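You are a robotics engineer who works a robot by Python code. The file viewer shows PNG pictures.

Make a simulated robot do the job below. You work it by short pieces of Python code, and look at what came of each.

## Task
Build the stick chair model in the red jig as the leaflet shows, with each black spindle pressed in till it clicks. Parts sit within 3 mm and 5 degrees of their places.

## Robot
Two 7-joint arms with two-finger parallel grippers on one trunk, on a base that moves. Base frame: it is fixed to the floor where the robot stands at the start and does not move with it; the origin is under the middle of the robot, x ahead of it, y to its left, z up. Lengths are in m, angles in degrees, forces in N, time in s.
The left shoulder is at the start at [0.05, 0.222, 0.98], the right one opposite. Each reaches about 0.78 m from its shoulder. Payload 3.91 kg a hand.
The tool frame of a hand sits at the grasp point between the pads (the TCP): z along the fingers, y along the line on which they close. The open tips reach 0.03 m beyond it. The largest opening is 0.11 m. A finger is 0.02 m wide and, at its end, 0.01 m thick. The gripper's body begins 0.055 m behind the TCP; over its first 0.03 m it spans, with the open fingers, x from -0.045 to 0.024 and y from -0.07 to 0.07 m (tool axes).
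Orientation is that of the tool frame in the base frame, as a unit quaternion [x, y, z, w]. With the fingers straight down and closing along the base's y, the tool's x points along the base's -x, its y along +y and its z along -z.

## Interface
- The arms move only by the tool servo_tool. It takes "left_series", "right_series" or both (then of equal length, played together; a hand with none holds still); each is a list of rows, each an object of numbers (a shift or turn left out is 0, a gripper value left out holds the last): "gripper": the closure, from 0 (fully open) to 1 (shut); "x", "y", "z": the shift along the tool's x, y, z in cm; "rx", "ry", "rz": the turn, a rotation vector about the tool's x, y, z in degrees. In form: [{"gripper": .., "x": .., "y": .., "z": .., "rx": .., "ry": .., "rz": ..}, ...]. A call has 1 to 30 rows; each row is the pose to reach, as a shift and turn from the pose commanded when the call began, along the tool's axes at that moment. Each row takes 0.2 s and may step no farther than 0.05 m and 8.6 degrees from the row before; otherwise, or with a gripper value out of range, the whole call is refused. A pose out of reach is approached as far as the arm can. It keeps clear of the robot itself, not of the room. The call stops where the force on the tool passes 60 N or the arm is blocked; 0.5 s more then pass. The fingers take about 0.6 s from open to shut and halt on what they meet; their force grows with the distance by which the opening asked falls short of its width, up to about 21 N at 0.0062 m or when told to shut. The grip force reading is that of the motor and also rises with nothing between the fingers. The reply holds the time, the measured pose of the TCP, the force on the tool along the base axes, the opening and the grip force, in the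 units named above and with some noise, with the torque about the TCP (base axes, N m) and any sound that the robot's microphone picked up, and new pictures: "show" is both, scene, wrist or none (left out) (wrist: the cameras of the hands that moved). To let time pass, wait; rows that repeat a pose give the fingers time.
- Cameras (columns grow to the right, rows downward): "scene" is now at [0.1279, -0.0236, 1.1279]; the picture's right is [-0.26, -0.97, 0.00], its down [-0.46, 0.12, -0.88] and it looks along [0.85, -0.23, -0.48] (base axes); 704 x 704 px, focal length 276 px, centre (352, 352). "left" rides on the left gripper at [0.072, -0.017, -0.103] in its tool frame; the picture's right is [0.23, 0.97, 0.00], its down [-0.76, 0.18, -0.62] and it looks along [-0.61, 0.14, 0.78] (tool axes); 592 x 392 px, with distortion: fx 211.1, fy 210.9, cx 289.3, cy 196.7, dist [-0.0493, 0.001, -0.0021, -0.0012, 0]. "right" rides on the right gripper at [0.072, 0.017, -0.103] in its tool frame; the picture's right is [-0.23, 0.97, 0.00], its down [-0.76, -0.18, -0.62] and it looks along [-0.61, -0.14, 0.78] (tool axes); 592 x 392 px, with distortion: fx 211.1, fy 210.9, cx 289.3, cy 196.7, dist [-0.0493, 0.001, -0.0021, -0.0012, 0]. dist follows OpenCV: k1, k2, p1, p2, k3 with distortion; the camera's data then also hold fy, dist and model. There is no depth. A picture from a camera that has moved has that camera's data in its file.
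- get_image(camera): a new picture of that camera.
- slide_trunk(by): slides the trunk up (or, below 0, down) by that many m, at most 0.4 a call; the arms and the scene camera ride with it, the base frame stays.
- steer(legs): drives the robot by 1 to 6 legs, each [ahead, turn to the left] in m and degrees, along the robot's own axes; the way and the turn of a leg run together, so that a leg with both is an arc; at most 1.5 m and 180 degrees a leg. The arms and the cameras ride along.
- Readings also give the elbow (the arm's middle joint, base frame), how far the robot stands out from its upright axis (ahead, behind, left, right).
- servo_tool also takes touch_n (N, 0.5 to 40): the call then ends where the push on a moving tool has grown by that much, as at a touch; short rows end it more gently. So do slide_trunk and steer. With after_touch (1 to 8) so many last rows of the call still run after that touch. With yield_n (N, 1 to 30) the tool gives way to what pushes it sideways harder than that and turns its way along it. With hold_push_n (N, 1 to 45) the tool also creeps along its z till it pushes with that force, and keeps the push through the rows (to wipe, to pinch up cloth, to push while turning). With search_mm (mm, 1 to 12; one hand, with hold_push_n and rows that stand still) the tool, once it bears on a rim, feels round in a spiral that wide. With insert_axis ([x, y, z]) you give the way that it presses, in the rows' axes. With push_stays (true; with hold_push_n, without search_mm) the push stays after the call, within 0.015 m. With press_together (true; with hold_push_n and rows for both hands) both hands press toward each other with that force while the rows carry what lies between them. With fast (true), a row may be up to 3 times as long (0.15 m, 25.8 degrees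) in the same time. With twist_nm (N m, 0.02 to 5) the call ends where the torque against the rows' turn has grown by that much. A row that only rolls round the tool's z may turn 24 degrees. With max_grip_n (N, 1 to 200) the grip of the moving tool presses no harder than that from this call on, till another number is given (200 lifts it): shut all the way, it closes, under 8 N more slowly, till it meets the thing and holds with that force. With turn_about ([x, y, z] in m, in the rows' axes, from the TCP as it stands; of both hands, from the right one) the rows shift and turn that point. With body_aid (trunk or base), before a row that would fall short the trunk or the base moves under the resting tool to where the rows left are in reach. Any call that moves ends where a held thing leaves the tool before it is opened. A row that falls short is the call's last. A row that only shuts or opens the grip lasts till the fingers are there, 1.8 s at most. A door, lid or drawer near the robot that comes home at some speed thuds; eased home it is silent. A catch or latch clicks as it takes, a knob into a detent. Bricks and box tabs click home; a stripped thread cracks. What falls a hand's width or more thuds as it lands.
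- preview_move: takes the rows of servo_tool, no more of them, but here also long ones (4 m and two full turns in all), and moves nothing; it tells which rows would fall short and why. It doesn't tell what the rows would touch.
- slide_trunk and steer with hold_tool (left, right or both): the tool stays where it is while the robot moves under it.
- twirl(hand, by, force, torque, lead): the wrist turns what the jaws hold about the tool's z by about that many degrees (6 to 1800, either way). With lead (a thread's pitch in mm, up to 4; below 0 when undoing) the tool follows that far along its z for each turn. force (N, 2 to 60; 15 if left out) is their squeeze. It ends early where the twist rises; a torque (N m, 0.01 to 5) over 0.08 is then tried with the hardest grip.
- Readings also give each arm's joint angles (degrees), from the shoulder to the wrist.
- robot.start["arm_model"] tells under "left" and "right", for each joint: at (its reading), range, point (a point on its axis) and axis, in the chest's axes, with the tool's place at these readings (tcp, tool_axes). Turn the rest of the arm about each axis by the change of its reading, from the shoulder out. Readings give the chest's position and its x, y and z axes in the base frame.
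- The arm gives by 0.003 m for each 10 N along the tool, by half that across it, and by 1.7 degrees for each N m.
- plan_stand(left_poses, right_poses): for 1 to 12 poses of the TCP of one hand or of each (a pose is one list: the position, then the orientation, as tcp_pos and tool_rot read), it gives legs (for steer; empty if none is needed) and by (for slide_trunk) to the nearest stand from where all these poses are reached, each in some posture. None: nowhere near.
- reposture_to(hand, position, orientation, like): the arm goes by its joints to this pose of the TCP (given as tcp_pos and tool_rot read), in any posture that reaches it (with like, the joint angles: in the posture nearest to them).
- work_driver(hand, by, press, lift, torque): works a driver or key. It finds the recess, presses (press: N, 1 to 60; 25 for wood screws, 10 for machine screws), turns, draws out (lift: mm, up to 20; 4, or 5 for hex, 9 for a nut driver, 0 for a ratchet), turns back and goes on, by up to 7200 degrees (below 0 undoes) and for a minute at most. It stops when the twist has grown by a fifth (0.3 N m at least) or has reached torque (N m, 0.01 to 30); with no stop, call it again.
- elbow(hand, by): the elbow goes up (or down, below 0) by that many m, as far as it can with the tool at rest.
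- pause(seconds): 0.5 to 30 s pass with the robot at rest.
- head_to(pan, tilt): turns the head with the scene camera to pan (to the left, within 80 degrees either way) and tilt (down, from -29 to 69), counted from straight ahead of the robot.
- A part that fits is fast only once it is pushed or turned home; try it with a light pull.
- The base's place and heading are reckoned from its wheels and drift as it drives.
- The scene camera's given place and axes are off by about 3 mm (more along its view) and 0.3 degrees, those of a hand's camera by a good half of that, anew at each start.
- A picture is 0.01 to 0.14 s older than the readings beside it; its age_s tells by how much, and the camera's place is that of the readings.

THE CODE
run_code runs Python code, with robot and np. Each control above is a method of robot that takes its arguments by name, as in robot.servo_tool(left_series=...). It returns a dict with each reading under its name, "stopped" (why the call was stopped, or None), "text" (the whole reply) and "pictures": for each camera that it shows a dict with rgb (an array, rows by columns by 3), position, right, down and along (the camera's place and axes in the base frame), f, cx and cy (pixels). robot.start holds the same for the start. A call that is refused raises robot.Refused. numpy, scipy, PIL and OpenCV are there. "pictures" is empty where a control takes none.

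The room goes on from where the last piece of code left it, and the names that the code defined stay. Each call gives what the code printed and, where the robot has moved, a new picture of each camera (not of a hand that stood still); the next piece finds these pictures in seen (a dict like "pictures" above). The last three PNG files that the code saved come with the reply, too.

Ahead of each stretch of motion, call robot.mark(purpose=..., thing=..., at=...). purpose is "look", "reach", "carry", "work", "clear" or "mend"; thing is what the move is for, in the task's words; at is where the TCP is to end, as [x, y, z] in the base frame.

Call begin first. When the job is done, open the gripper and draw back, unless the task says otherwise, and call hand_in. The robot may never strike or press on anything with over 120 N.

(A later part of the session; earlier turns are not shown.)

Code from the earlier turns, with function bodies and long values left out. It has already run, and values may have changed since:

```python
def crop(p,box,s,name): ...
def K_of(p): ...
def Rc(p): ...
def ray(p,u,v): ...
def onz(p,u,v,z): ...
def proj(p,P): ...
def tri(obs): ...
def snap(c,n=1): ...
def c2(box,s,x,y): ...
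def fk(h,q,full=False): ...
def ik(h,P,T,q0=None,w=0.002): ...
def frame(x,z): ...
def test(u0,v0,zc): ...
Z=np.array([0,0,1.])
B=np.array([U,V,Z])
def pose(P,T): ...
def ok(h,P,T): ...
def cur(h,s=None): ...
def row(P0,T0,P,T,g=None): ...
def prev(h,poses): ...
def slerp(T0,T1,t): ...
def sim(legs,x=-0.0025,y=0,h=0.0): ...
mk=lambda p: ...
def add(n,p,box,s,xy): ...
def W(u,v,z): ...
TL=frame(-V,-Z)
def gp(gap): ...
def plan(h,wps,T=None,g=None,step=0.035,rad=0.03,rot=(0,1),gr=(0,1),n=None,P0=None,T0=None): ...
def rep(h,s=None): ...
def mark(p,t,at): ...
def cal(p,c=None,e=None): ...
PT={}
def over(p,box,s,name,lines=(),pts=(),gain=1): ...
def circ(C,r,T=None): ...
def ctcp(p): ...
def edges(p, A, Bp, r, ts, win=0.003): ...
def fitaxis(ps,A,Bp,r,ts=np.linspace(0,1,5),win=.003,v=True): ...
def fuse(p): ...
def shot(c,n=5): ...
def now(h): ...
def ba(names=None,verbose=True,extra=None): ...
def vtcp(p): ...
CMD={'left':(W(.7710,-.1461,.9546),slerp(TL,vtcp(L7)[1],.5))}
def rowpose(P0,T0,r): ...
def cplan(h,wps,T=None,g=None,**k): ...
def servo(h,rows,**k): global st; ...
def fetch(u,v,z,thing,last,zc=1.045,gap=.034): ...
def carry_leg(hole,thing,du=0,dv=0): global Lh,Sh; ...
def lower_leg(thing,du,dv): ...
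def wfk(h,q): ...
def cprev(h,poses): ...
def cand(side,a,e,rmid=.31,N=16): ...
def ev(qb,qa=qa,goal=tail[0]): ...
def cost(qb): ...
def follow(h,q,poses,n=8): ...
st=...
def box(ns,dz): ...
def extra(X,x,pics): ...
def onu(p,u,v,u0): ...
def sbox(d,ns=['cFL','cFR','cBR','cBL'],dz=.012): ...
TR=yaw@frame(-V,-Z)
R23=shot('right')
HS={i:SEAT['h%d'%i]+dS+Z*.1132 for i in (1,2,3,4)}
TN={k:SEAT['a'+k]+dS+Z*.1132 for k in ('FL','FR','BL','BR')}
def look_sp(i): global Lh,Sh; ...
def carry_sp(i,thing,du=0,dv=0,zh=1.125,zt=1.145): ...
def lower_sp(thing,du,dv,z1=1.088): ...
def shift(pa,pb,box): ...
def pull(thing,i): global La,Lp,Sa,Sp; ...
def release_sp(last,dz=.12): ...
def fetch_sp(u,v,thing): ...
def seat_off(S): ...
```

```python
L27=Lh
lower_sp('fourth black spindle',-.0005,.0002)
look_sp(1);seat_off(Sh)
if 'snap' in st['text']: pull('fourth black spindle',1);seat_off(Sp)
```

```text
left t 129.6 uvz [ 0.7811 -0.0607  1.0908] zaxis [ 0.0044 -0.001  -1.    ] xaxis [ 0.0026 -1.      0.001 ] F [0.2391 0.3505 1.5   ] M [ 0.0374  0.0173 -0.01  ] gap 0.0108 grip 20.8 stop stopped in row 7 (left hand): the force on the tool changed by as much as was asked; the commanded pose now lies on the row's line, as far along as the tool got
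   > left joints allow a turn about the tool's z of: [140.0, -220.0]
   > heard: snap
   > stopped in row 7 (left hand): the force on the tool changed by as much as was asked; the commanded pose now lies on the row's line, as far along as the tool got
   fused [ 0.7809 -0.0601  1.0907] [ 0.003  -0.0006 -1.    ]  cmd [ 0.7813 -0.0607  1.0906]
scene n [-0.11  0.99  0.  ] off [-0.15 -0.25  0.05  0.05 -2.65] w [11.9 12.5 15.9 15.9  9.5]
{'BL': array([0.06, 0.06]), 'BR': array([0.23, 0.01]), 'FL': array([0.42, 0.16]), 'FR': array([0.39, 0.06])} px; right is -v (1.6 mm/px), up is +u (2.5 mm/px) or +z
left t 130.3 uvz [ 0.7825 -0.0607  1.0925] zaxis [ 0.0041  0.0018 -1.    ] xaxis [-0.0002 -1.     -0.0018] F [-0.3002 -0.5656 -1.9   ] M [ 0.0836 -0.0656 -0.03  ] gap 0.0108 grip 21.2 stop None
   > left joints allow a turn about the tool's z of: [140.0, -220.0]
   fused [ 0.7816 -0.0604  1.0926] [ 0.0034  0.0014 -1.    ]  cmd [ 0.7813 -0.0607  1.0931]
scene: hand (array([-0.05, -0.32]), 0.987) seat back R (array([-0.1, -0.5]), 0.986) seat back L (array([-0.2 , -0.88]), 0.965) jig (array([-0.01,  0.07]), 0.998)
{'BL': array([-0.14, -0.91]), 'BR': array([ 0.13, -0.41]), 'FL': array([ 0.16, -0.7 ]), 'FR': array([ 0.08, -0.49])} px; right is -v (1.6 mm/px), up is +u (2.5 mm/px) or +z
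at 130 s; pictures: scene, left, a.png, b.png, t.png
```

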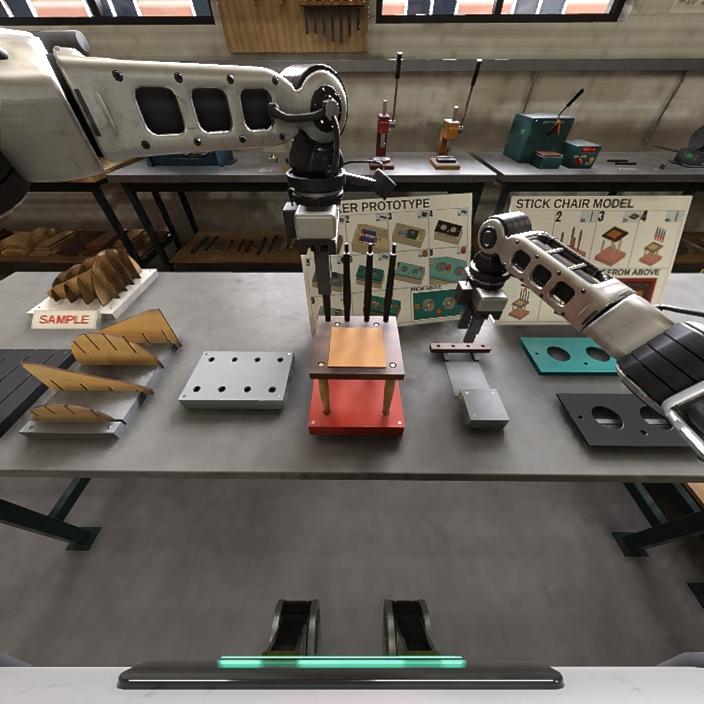

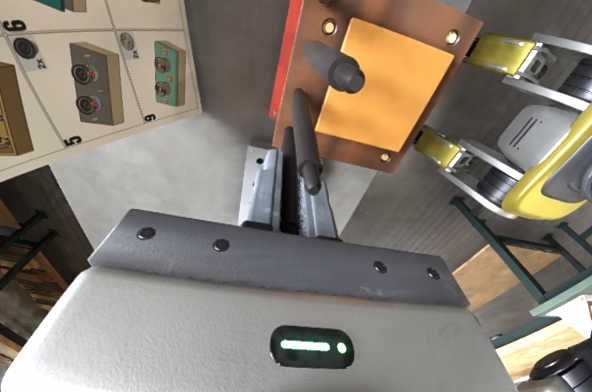

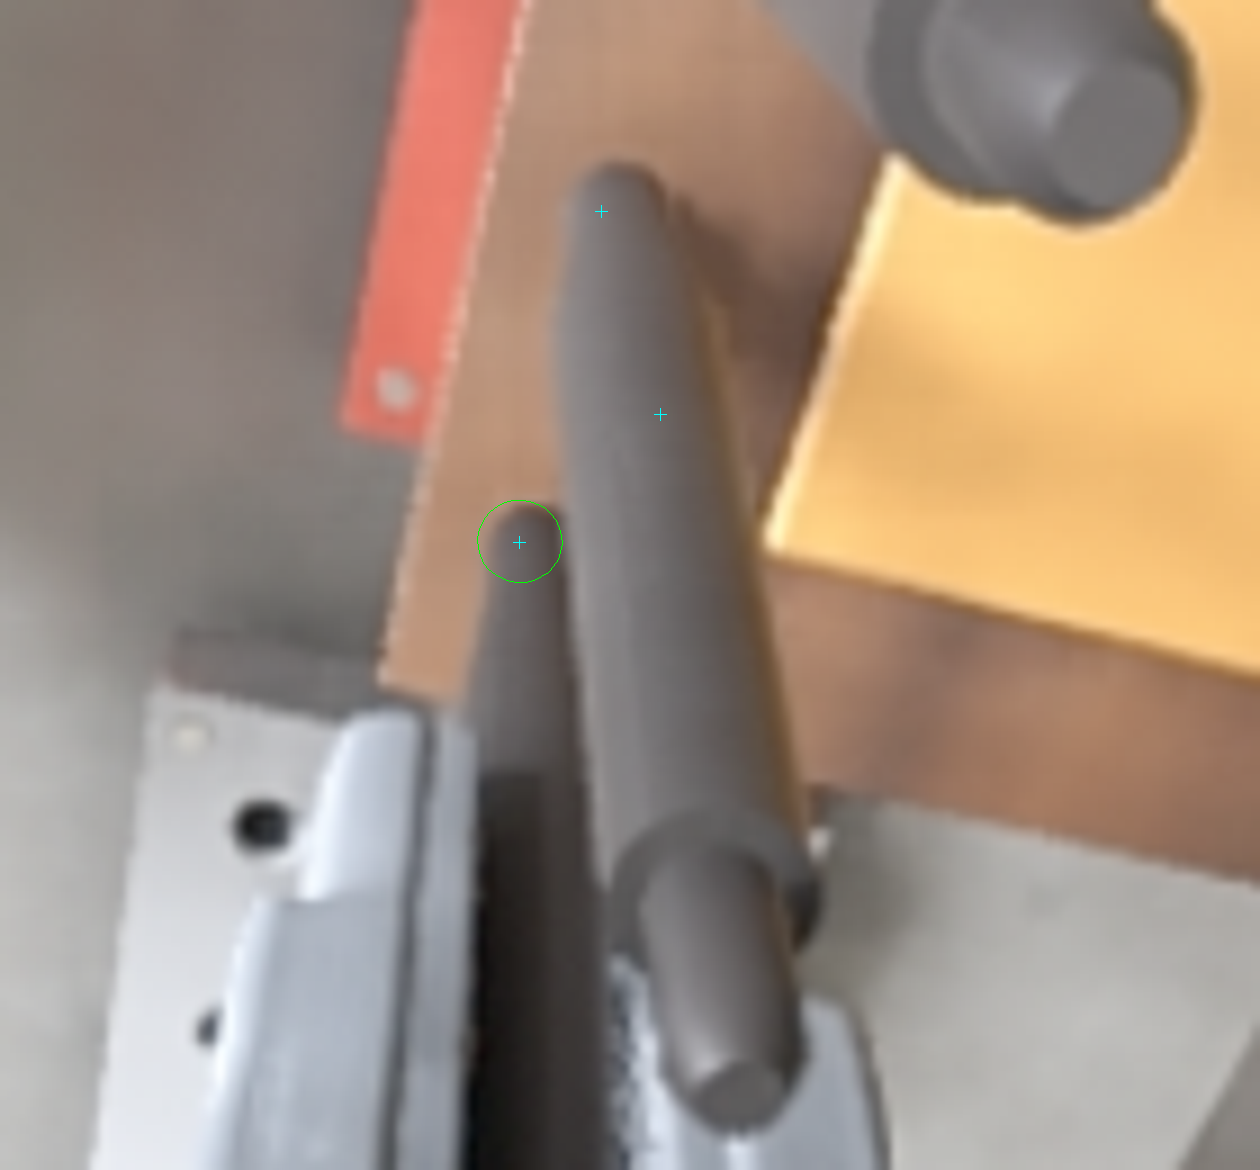

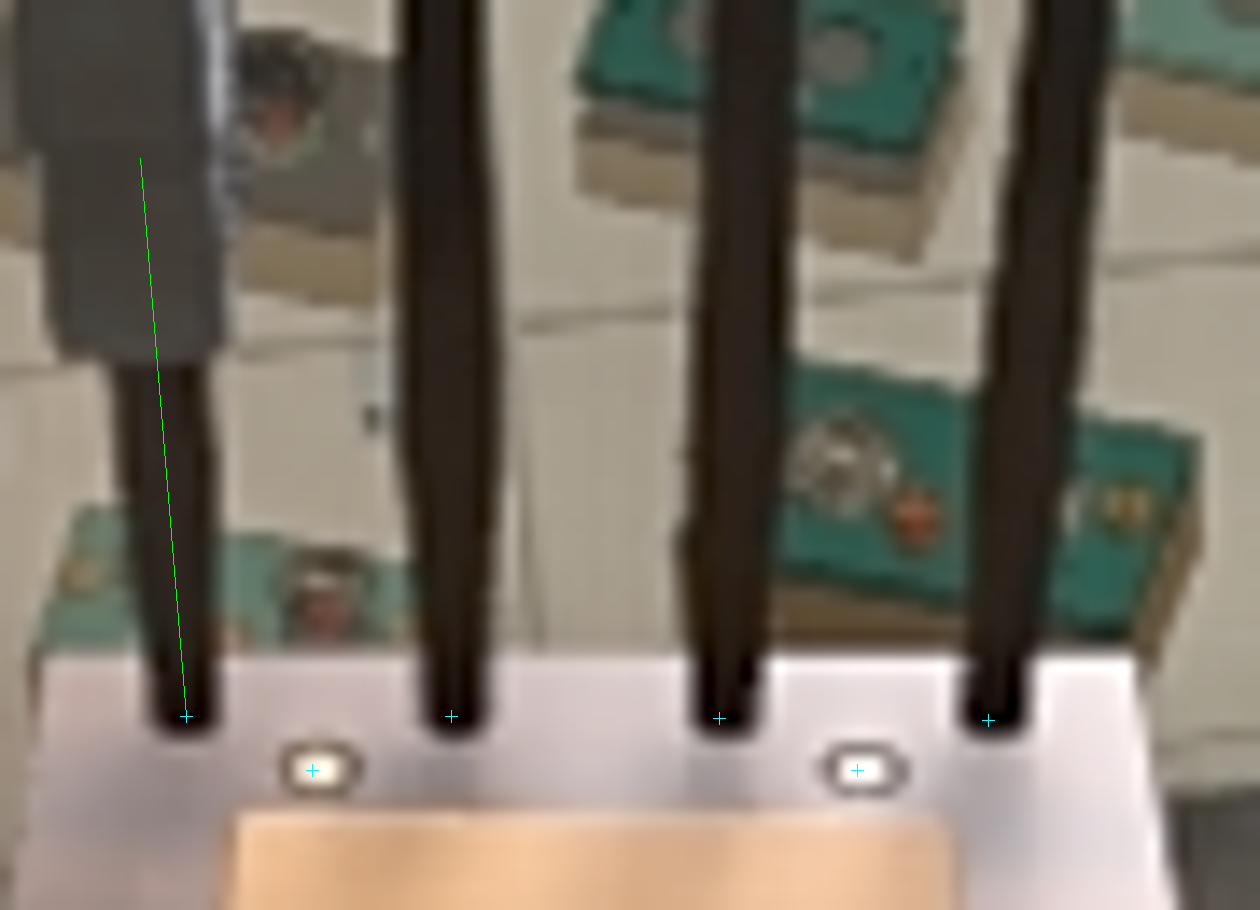

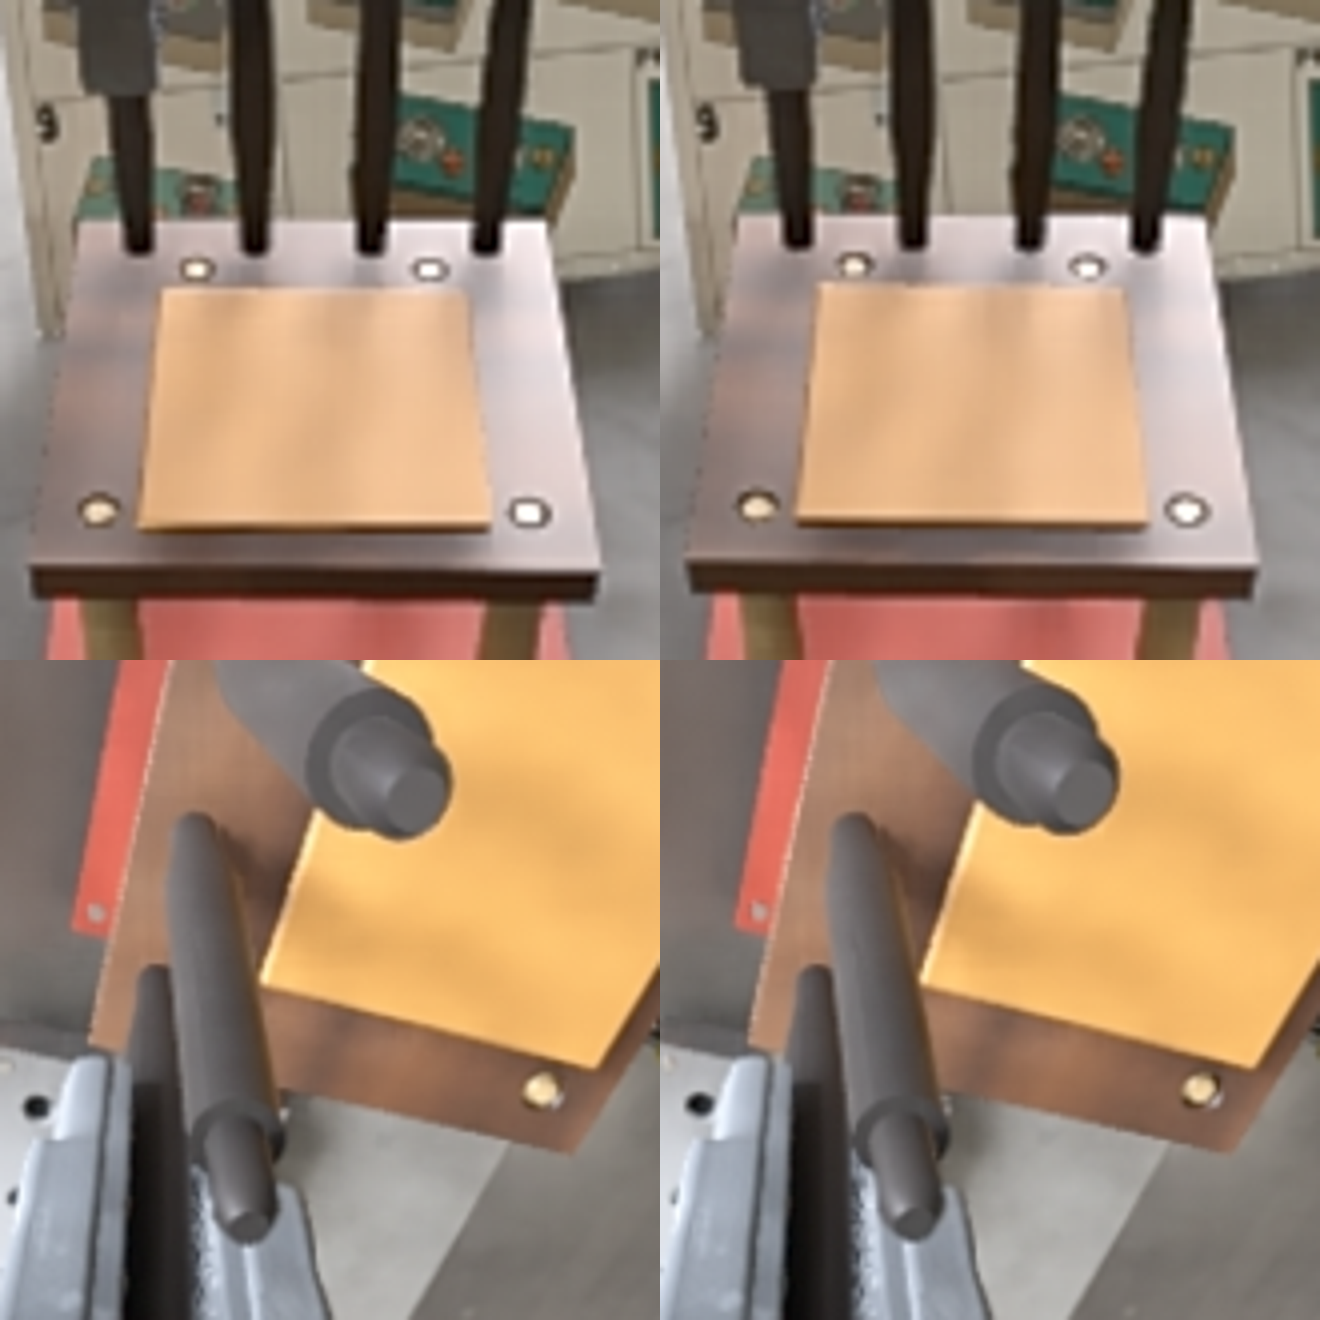

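```python
release_sp('fourth black spindle',dz=.22)
P=CMD['left'][0];p=B@P;tgt=W(.70,.16,1.17);mark('clear','fourth black spindle',tgt)
servo('left',cplan('left',[P+Z*.05,W(p[0],p[1]+.07,1.16),tgt],TL,g=0.0,gr=(.55,1),rad=[.025,.035],step=.035))
ba(verbose=['r1','r2','r3','r4'],extra=extra)
P,T=vtcp(R23);print('v',B@P,B@T[:,2],B@T[:,0],'cmd',B@CMD['right'][0])
RC=np.mean([PT['r%d'%i] for i in (1,2,3,4)],0);rc=B@RC;print(rc)
tgt=W(rc[0],rc[1],.878);mark('reach','top rail',tgt)
rows=cplan('right',[tgt],TR,step=.018);rows.append(dict(rows[-1],gripper=1.0));servo('right',rows)
R28=shot('right',8);S28=shot('scene',8);seat_off(S28)
over(R28,(200,20,400,240),6,'a.png',pts=[PT['r%d'%i] for i in (1,2,3,4)],gain=1.3)
over(S28,(300,235,420,390),8,'b.png',pts=list(HS.values())+list(TN.values())+[h+Z*.1375 for h in HS.values()],gain=1.3)
```

```text
left t 131.0 uvz [ 0.7841 -0.06    1.0905] zaxis [-0.001  -0.0044 -1.    ] xaxis [ 0.0026 -1.      0.0044] F [-0.3265  0.6507 -0.3   ] M [-0.0178 -0.0135  0.01  ] gap 0.03 grip 0.2 stop None
   > left joints allow a turn about the tool's z of: [140.0, -220.0]
   fused [ 0.7832 -0.0601  1.0905] [-0.0016 -0.0042 -1.    ]  cmd [ 0.7813 -0.0607  1.0909]
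left t 133.7 uvz [0.7006 0.1604 1.1678] zaxis [ 0.0033 -0.0054 -1.    ] xaxis [-0.0002 -1.      0.0054] F [-0.5656  0.3002 -0.8   ] M [-0.0037  0.0197  0.01  ] gap 0.1094 grip 0.1 stop None
   > left joints allow a turn about the tool's z of: [130.0, -230.0]
   fused [0.7004 0.1597 1.1681] [ 0.0015 -0.0054 -1.    ]  cmd [0.7  0.16 1.17]
scene [ 2.9413 -2.2485 -2.0753 -0.2138 -0.1625  0.1154]
left [ 0.2516 -2.9485 -0.9013 -0.1896  0.0726 -0.0171]
right [ 1.3877  0.085  -3.3418  0.126   0.0601  0.0726]
rms 0.7324541041115437
r1 [ 0.8549 -0.3005  0.865 ] [0.5 0.5 0.6] 5
r2 [ 0.8547 -0.3343  0.865 ] [0.5 0.5 0.6] 5
r3 [ 0.8543 -0.3686  0.865 ] [0.5 0.5 0.6] 5
r4 [ 0.8539 -0.4025  0.8649] [0.5 0.5 0.6] 5
v [ 0.8549 -0.3525  0.9306] [ 0.0025  0.0012 -1.    ] [-0.0059 -1.     -0.0012] cmd [ 0.8545 -0.3517  0.93  ]
[ 0.8544 -0.3515  0.865 ]
right t 135.4 uvz [ 0.8565 -0.3515  0.8781] zaxis [ 0.0013  0.0015 -1.    ] xaxis [-0.0058 -1.     -0.0015] F [-0.3188 -0.4673  0.2   ] M [-0.0289  0.0454 -0.02  ] gap 0.017 grip 21.1 stop None
   > right joints allow a turn about the tool's z of: [280.0, -100.0]
   fused [ 0.8561 -0.3519  0.878 ] [ 0.0026 -0.0001 -1.    ]  cmd [ 0.8544 -0.3515  0.878 ]
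{'BL': array([-0.01, -0.23]), 'BR': array([ 0.1 , -0.09]), 'FL': array([ 0.14, -0.18]), 'FR': array([ 0.11, -0.21])} px; right is -v (1.6 mm/px), up is +u (2.5 mm/px) or +z
at 135 s; pictures: scene, right, left, a.png, b.png
```

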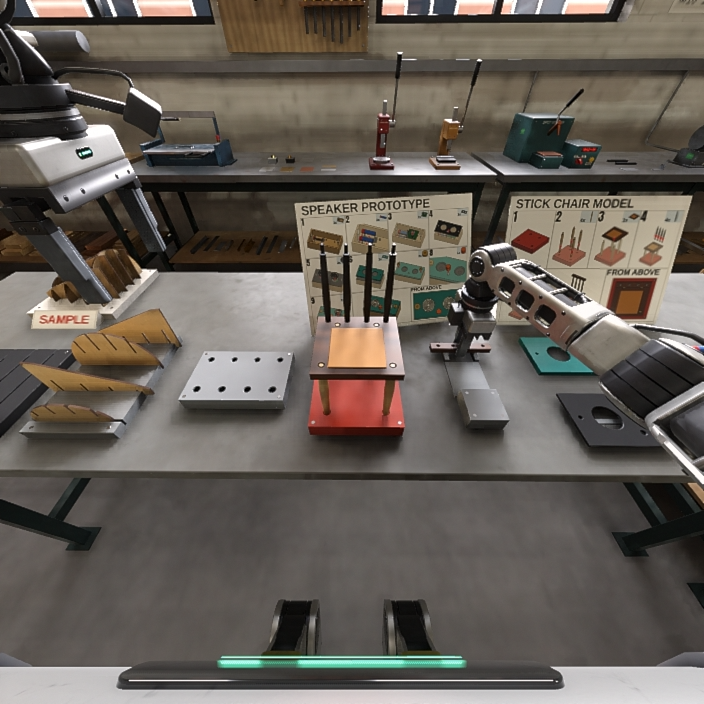

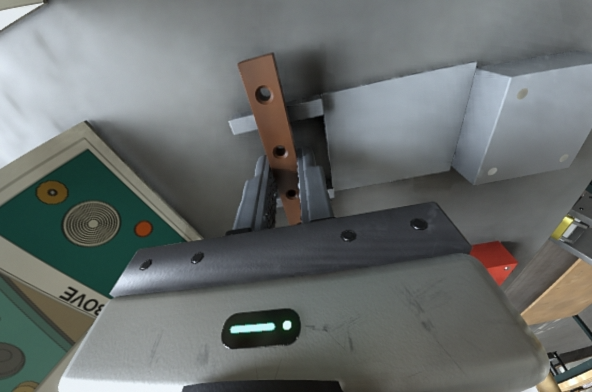

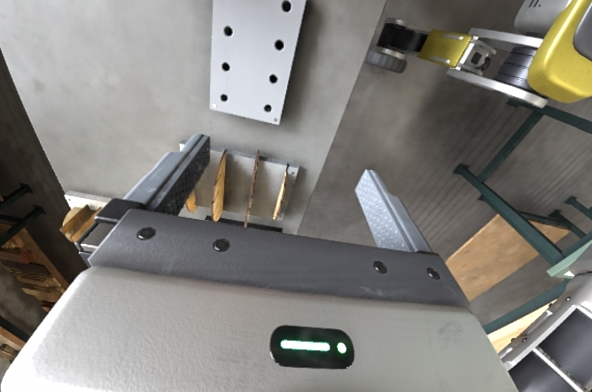

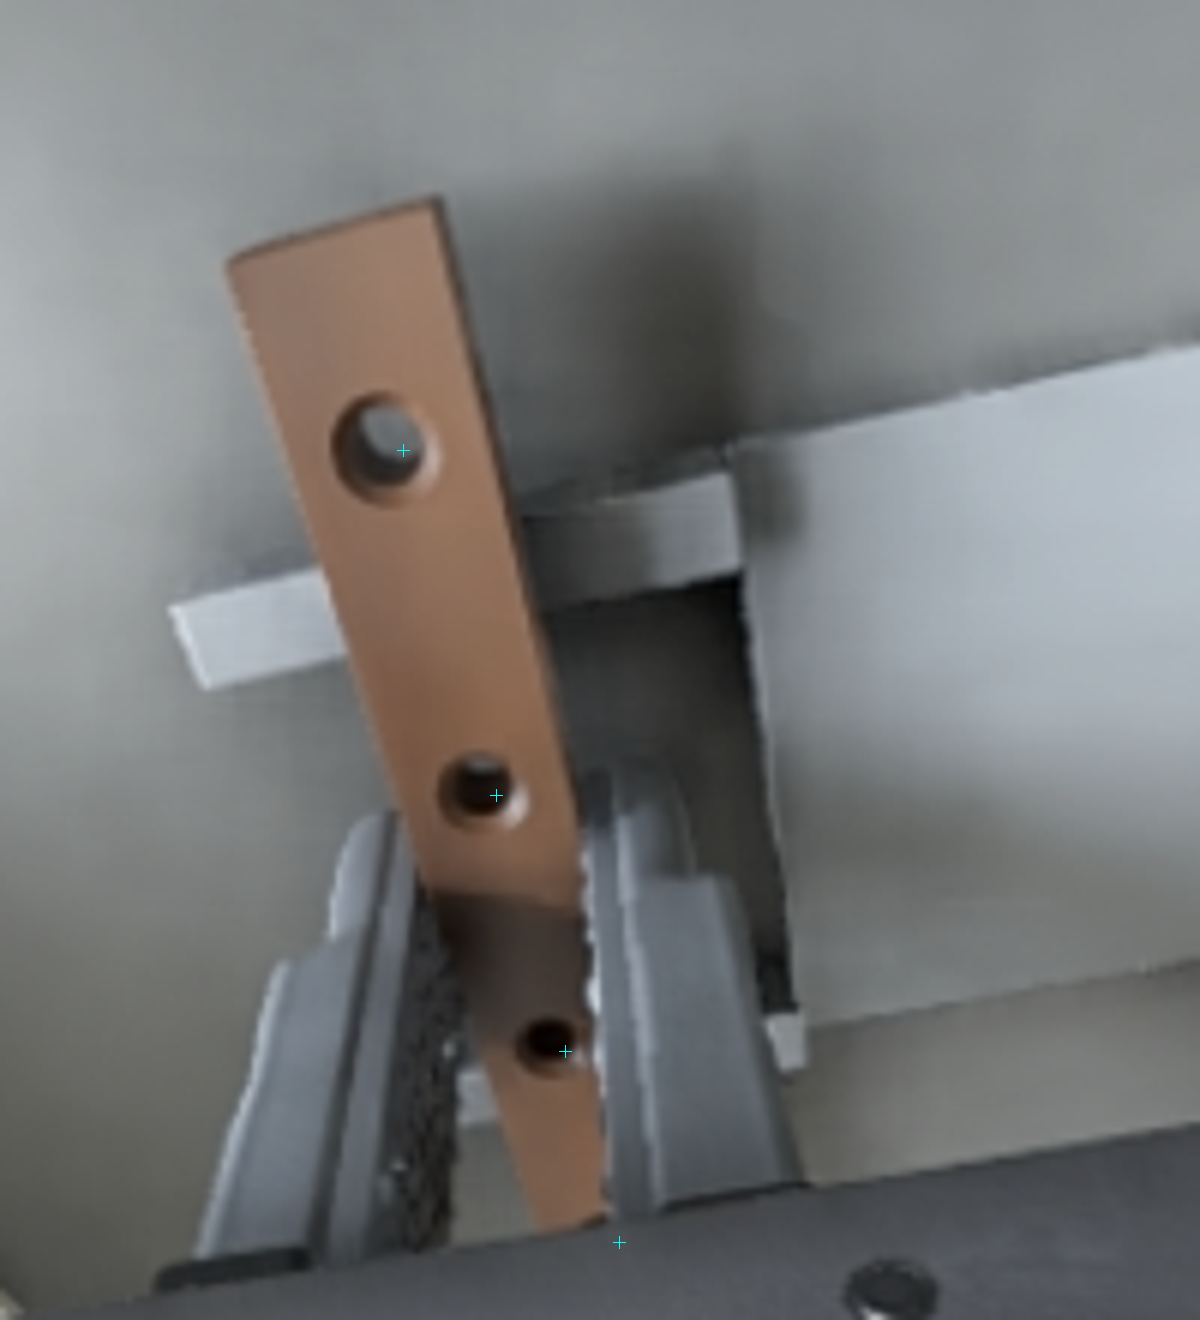

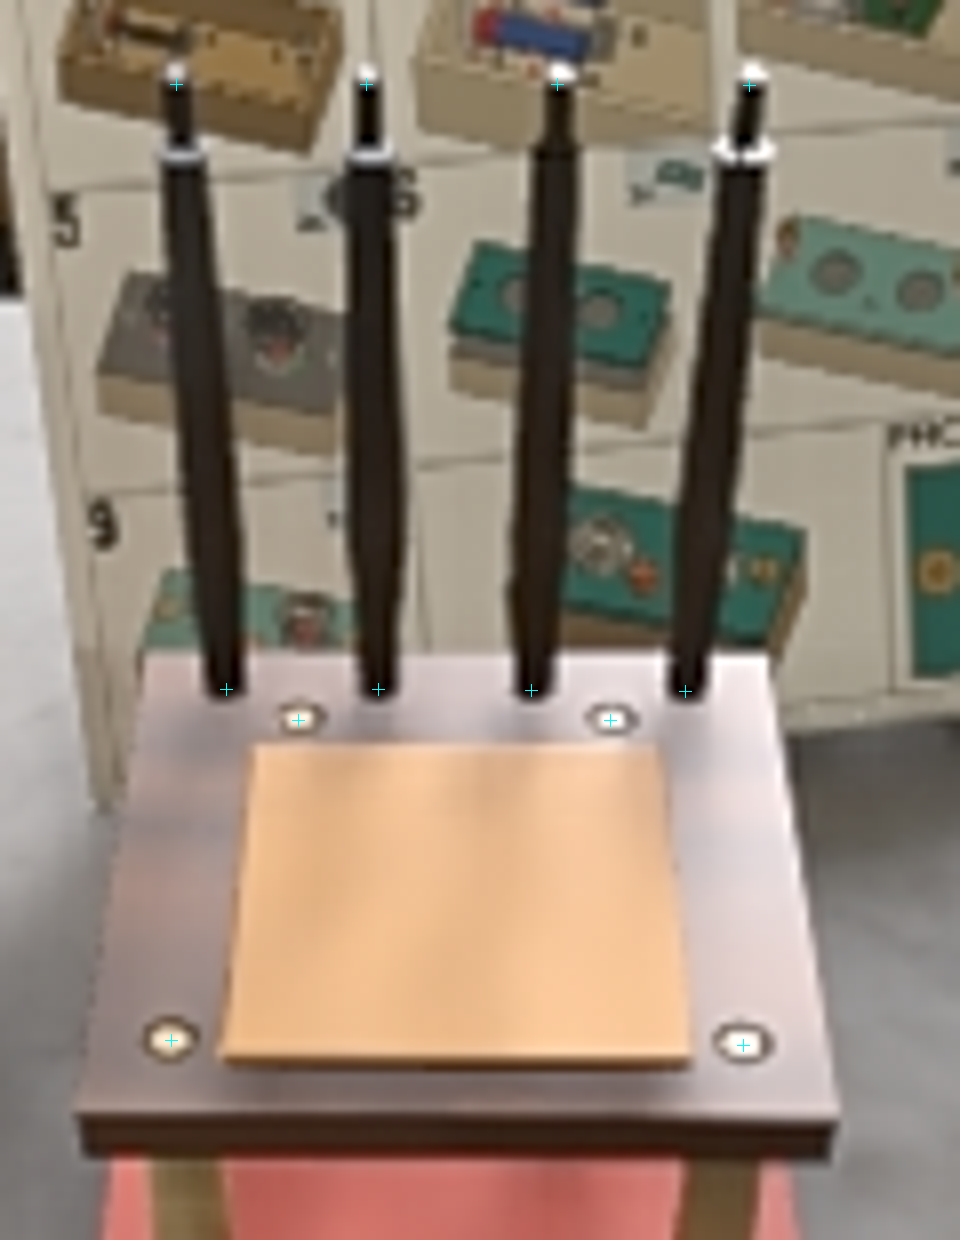

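```python
hc=B@np.mean(list(HS.values()),0)+[.0002,-.0002,0];print(hc)
mark('carry','top rail',W(hc[0],hc[1],1.146))
rows=cplan('right',[W(rc[0],rc[1],.94),W(.795,-.305,1.188),W(hc[0],hc[1],1.188),W(hc[0],hc[1],1.168)],TR,rad=[.03,.05,.02],step=.03)
r=robot.preview_move(right_series=rows)['text'];print(r)
if 'every row' in r: servo('right',rows);print(st['right_joint angles'])
R29=shot('right',8);S29=shot('scene',8);seat_off(S29)
over(R29,(200,20,400,240),6,'a.png',lines=[[h,h+Z*.14] for h in HS.values()],pts=list(TN.values())+[h+Z*.159 for h in HS.values()]+[PT[n] for n in PT if n[0]=='k'],gain=1.5)
over(S29,(300,205,420,285),12,'b.png',lines=[[h+Z*.1,h+Z*.159] for h in HS.values()],gain=1.3)
```

```text
[ 0.7823 -0.1115  0.9961]
every row is in reach
right t 140.5 uvz [ 0.7804 -0.1127  1.1679] zaxis [ 0.0013  0.0015 -1.    ] xaxis [-0.0058 -1.     -0.0015] F [ 1.0623  0.3025 -0.3   ] M [ 0.0271 -0.0356  0.02  ] gap 0.017 grip 21.2 stop None
   > right joints allow a turn about the tool's z of: [220.0, -130.0]
   fused [ 0.7808 -0.1126  1.1679] [ 0.0022  0.0002 -1.    ]  cmd [ 0.7823 -0.1115  1.168 ]
[110.9, 5.4, -89.1, 58.6, 106.6, -103.0, -34.3]
{'BL': array([ 0.15, -0.31]), 'BR': array([ 0.21, -0.1 ]), 'FL': array([ 0.32, -0.1 ]), 'FR': array([ 0.24, -0.15])} px; right is -v (1.6 mm/px), up is +u (2.5 mm/px) or +z
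at 140 s; pictures: scene, right, a.png, b.png
```

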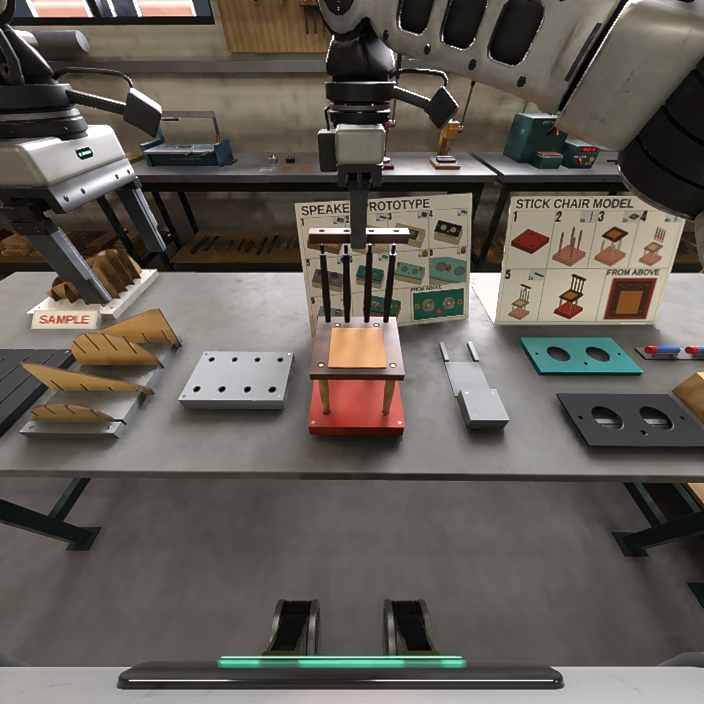

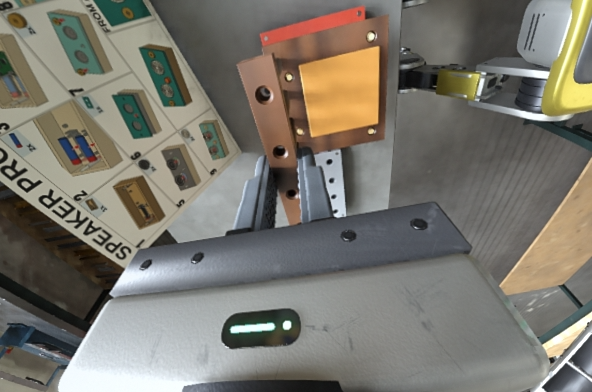

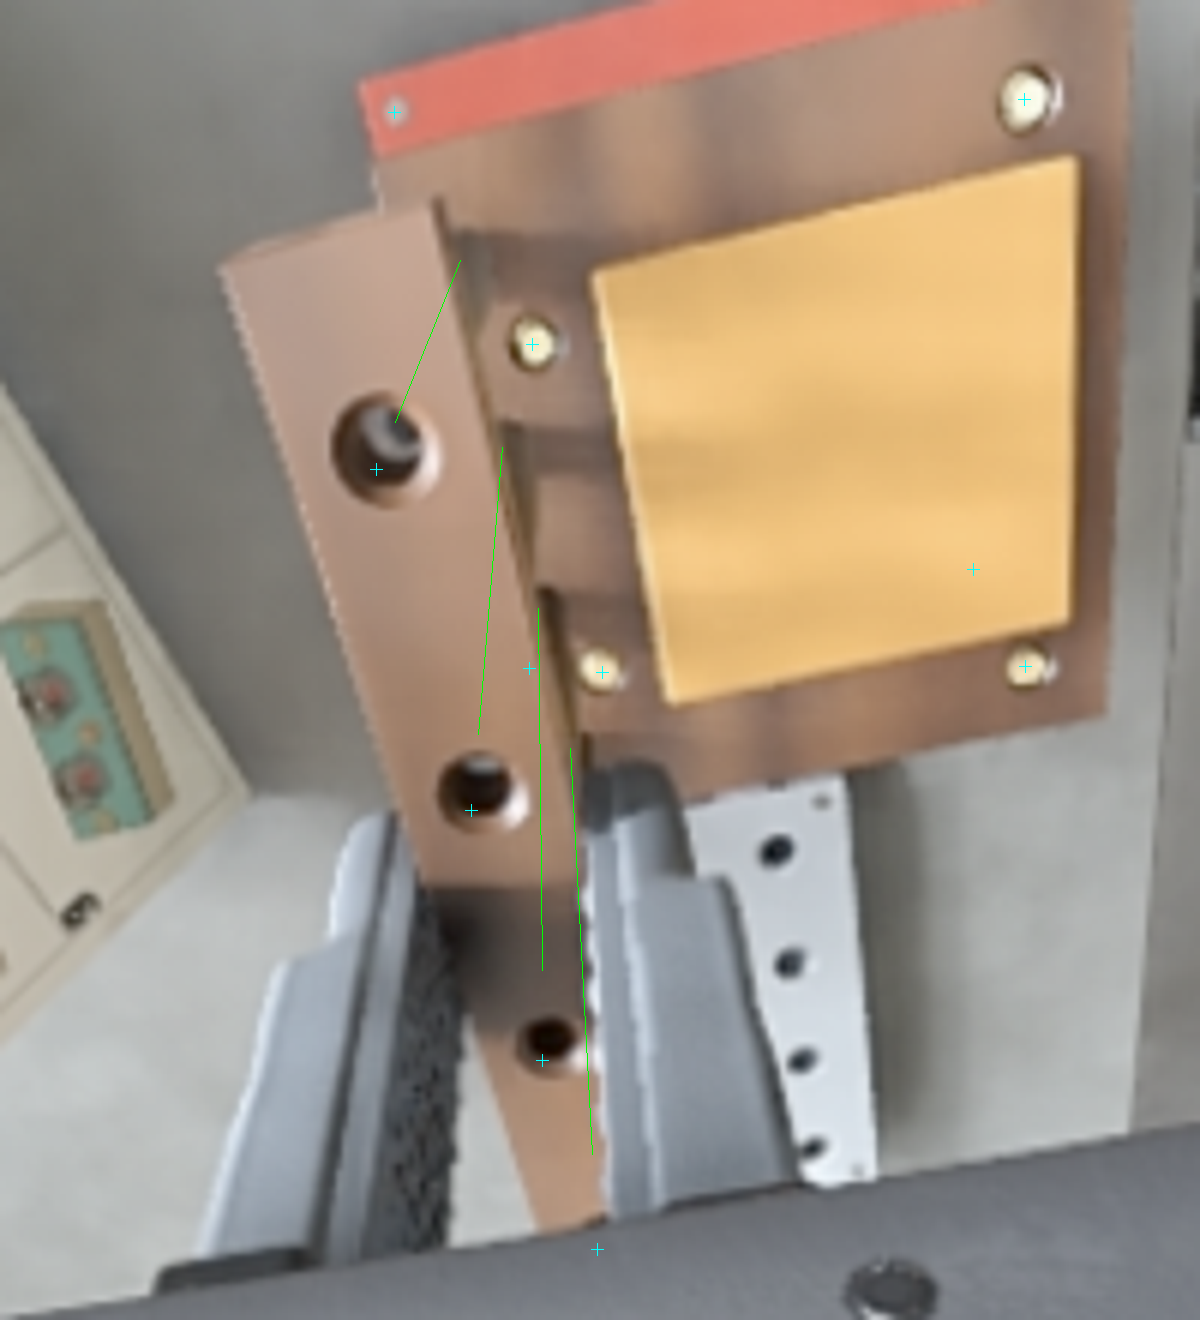

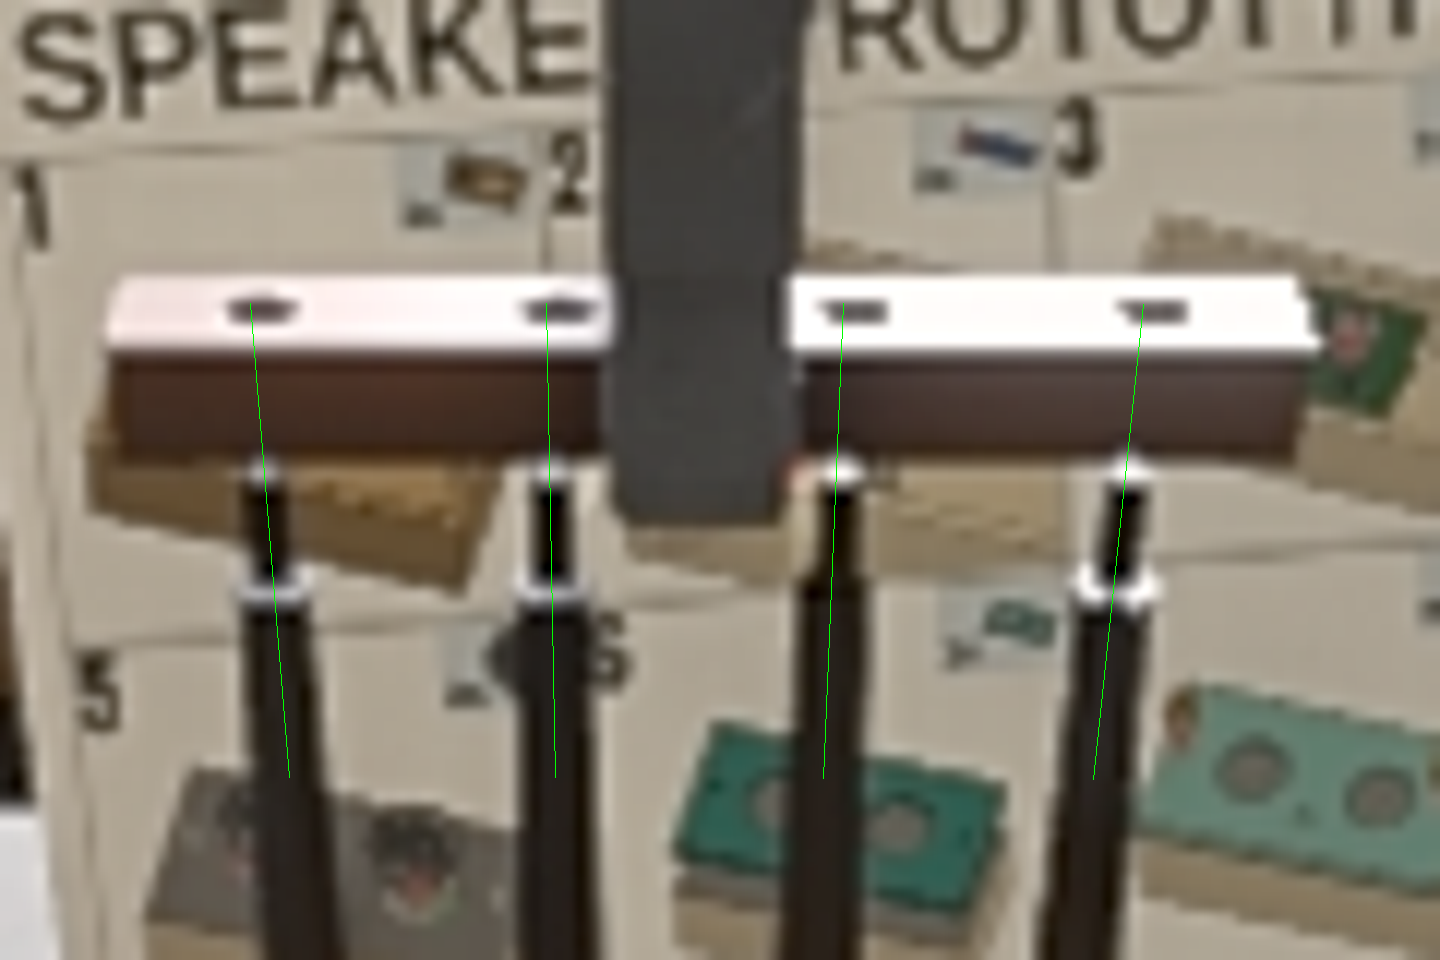

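```python
a=CMD['right'][0]*[1,1,0]+W(.0003,.0005,0);mark('carry','top rail',a+Z*1.146)
servo('right',cplan('right',[a+Z*1.165,a+Z*1.141],TR,rad=.001,step=.0035),touch_n=5)
R30=shot('right',8);S30=shot('scene',8);seat_off(S30)
over(R30,(200,20,400,240),6,'a.png',pts=list(TN.values())+[h+Z*.14 for h in HS.values()]+[PT[n] for n in PT if n[0]=='k'],gain=1.5)
over(S30,(300,220,420,390),8,'b.png',pts=list(HS.values())+list(TN.values())+[h+Z*.14 for h in HS.values()],gain=1.3)
```

```text
right t 142.9 uvz [ 0.7811 -0.1129  1.1499] zaxis [ 0.0013  0.0015 -1.    ] xaxis [-0.0058 -1.     -0.0015] F [-0.4008  1.0437  0.3   ] M [0.   0.   0.03] gap 0.017 grip 20.8 stop stopped in row 10 (right hand): the force on the tool changed by as much as was asked; the commanded pose now lies on the row's line, as far along as the tool got
   > right joints allow a turn about the tool's z of: [210.0, -140.0]
   > stopped in row 10 (right hand): the force on the tool changed by as much as was asked; the commanded pose now lies on the row's line, as far along as the tool got
   fused [ 0.7812 -0.113   1.1497] [ 0.002   0.0003 -1.    ]  cmd [ 0.7826 -0.111   1.1497]
{'BL': array([ 0.26, -0.33]), 'BR': array([ 0.47, -0.14]), 'FL': array([ 0.36, -0.12]), 'FR': array([ 0.56, -0.21])} px; right is -v (1.6 mm/px), up is +u (2.5 mm/px) or +z
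at 143 s; pictures: scene, right, a.png, b.png
```

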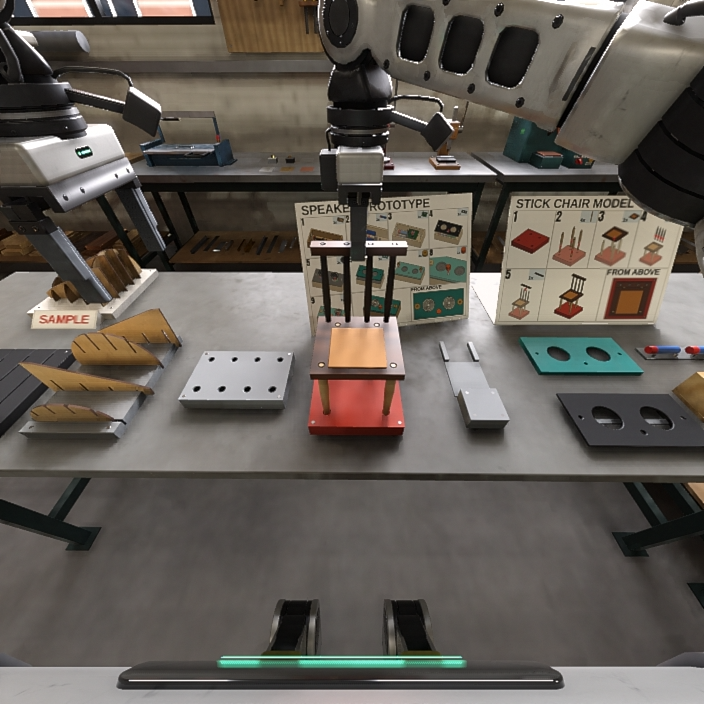

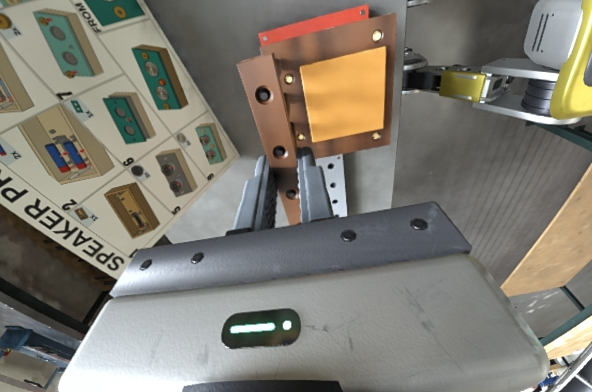

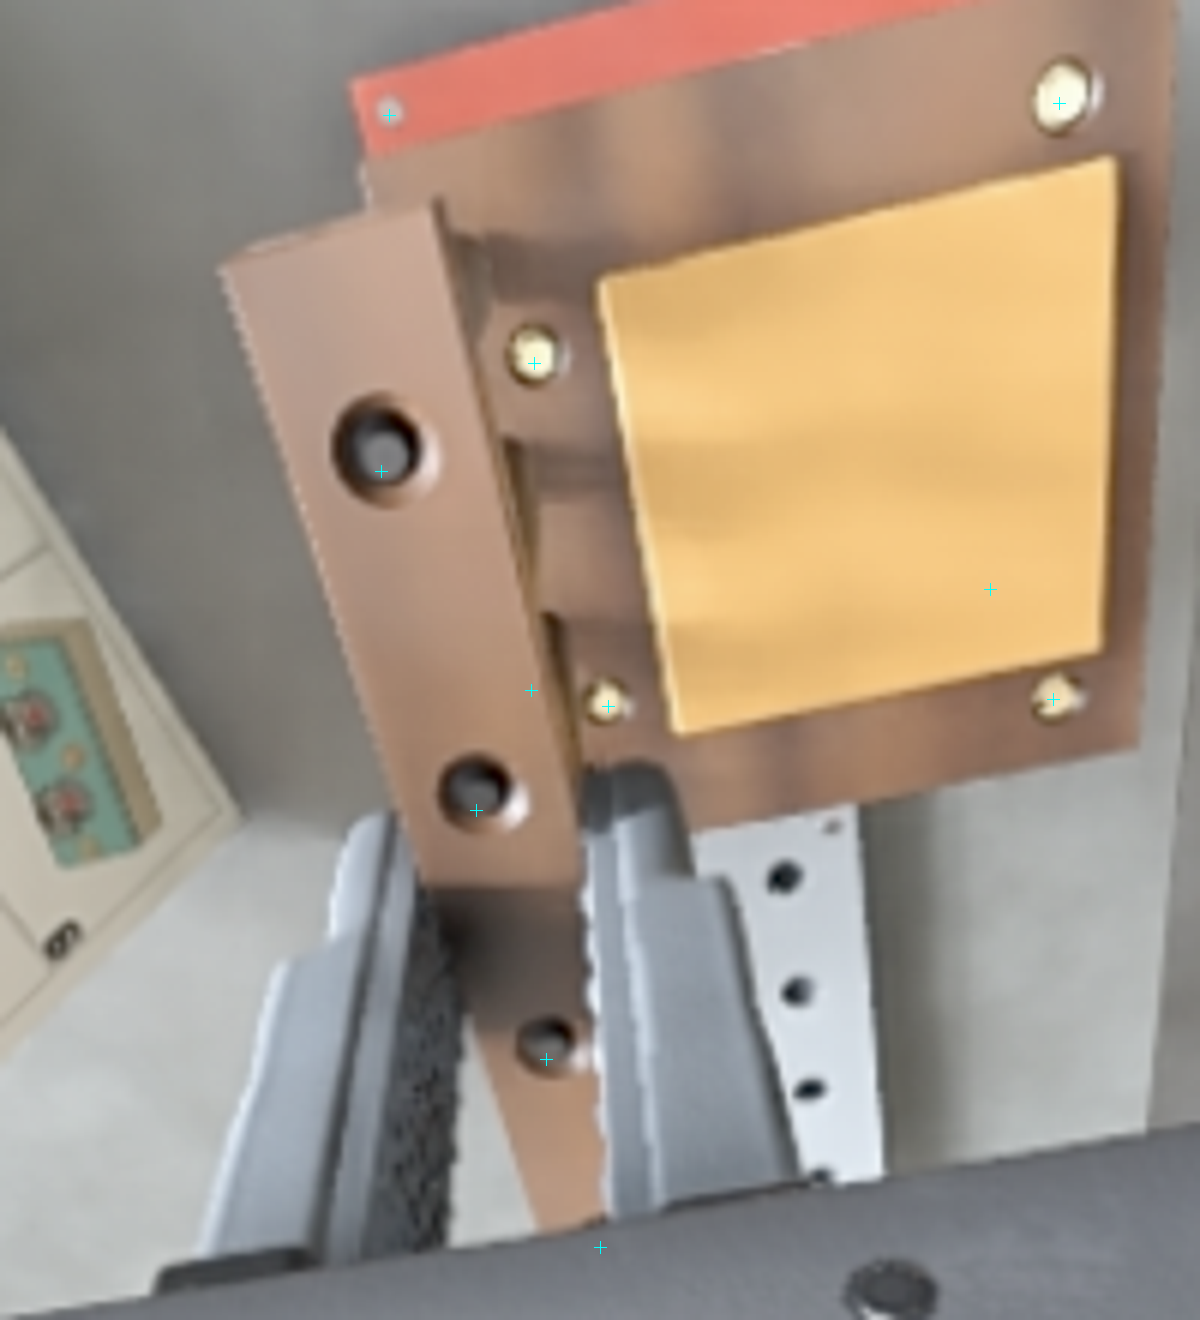

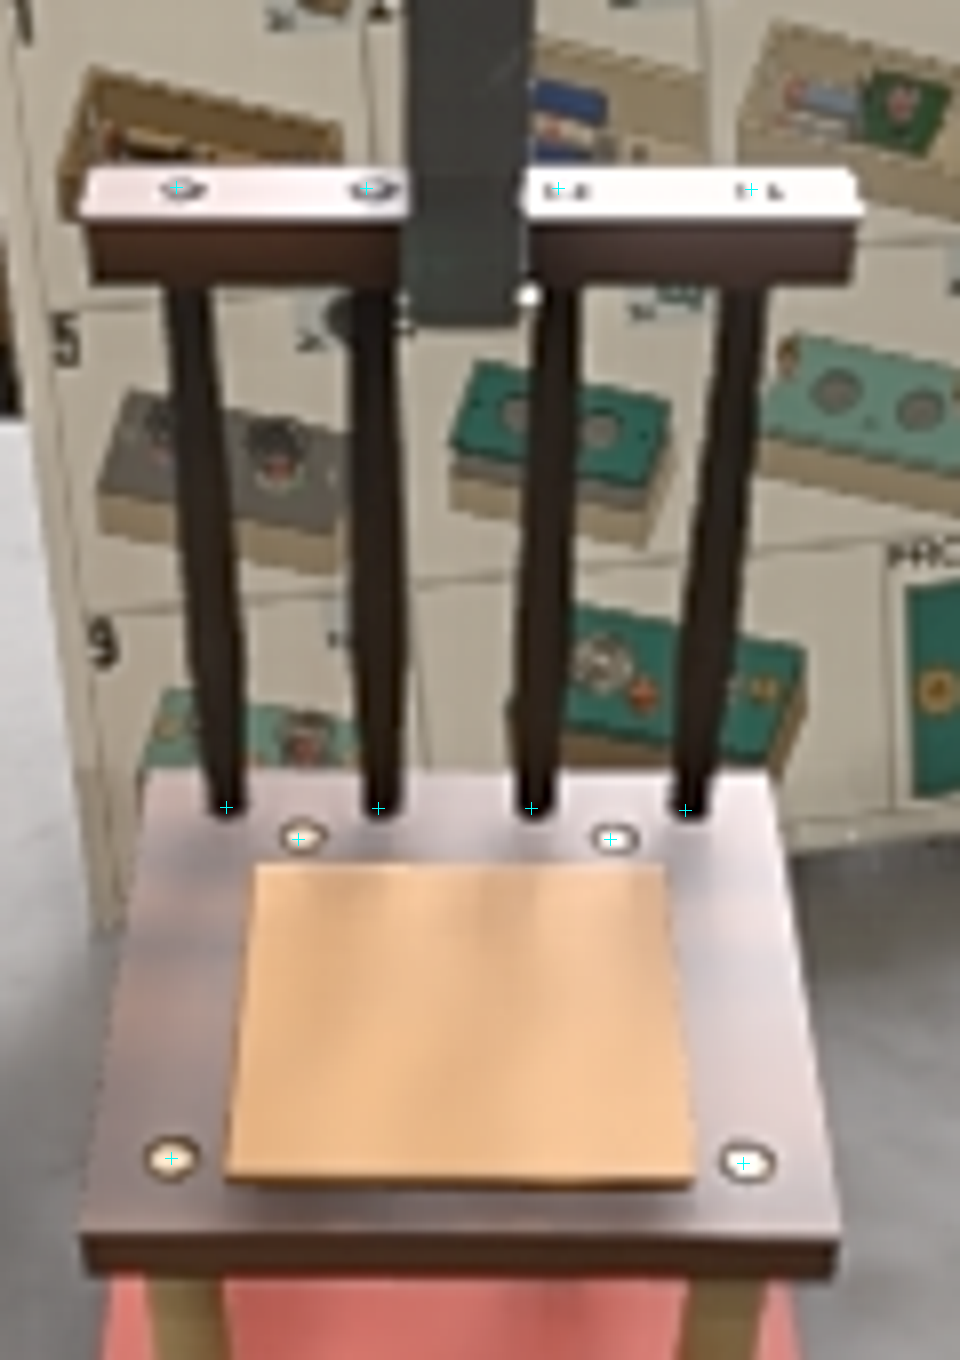

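```python
a=CMD['right'][0]+W(.0002,.001,0);mark('work','top rail',a-Z*.002)
servo('right',cplan('right',[a-Z*.001,a-Z*.006],TR,rad=.0005,n=6),touch_n=10)
R31=shot('right',8);S31=shot('scene',8);seat_off(S31)
print('rail shift',shift(S30,S31,(305,236,335,260)),shift(S30,S31,(385,236,413,260)))
over(R31,(200,20,400,240),6,'a.png',pts=list(TN.values())+[h+Z*.14 for h in HS.values()]+[PT[n] for n in PT if n[0]=='k'],gain=1.5)
over(S31,(300,220,420,390),8,'b.png',pts=list(HS.values())+list(TN.values())+[h+Z*.14 for h in HS.values()],gain=1.3)
```

```text
right t 144.8 uvz [ 0.7812 -0.1099  1.1497] zaxis [ 0.0013  0.0015 -1.    ] xaxis [-0.0058 -1.     -0.0015] F [0.8658 0.2654 0.7   ] M [0. 0. 0.] gap 0.017 grip 20.6 stop stopped in row 6 (right hand): the force on the tool changed by as much as was asked; the commanded pose now lies on the row's line, as far along as the tool got
   > right joints allow a turn about the tool's z of: [210.0, -140.0]
   > stopped in row 6 (right hand): the force on the tool changed by as much as was asked; the commanded pose now lies on the row's line, as far along as the tool got
   fused [ 0.7814 -0.1099  1.1495] [ 0.002   0.0008 -1.    ]  cmd [ 0.7827 -0.1105  1.1492]
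{'BL': array([ 0.02, -0.27]), 'BR': array([ 0.17, -0.06]), 'FL': array([ 0.14, -0.05]), 'FR': array([ 0.34, -0.24])} px; right is -v (1.6 mm/px), up is +u (2.5 mm/px) or +z
rail shift (array([-0.85, -0.24]), 0.979) (array([-1.03, -0.02]), 0.984)
at 145 s; pictures: scene, a.png, b.png
```

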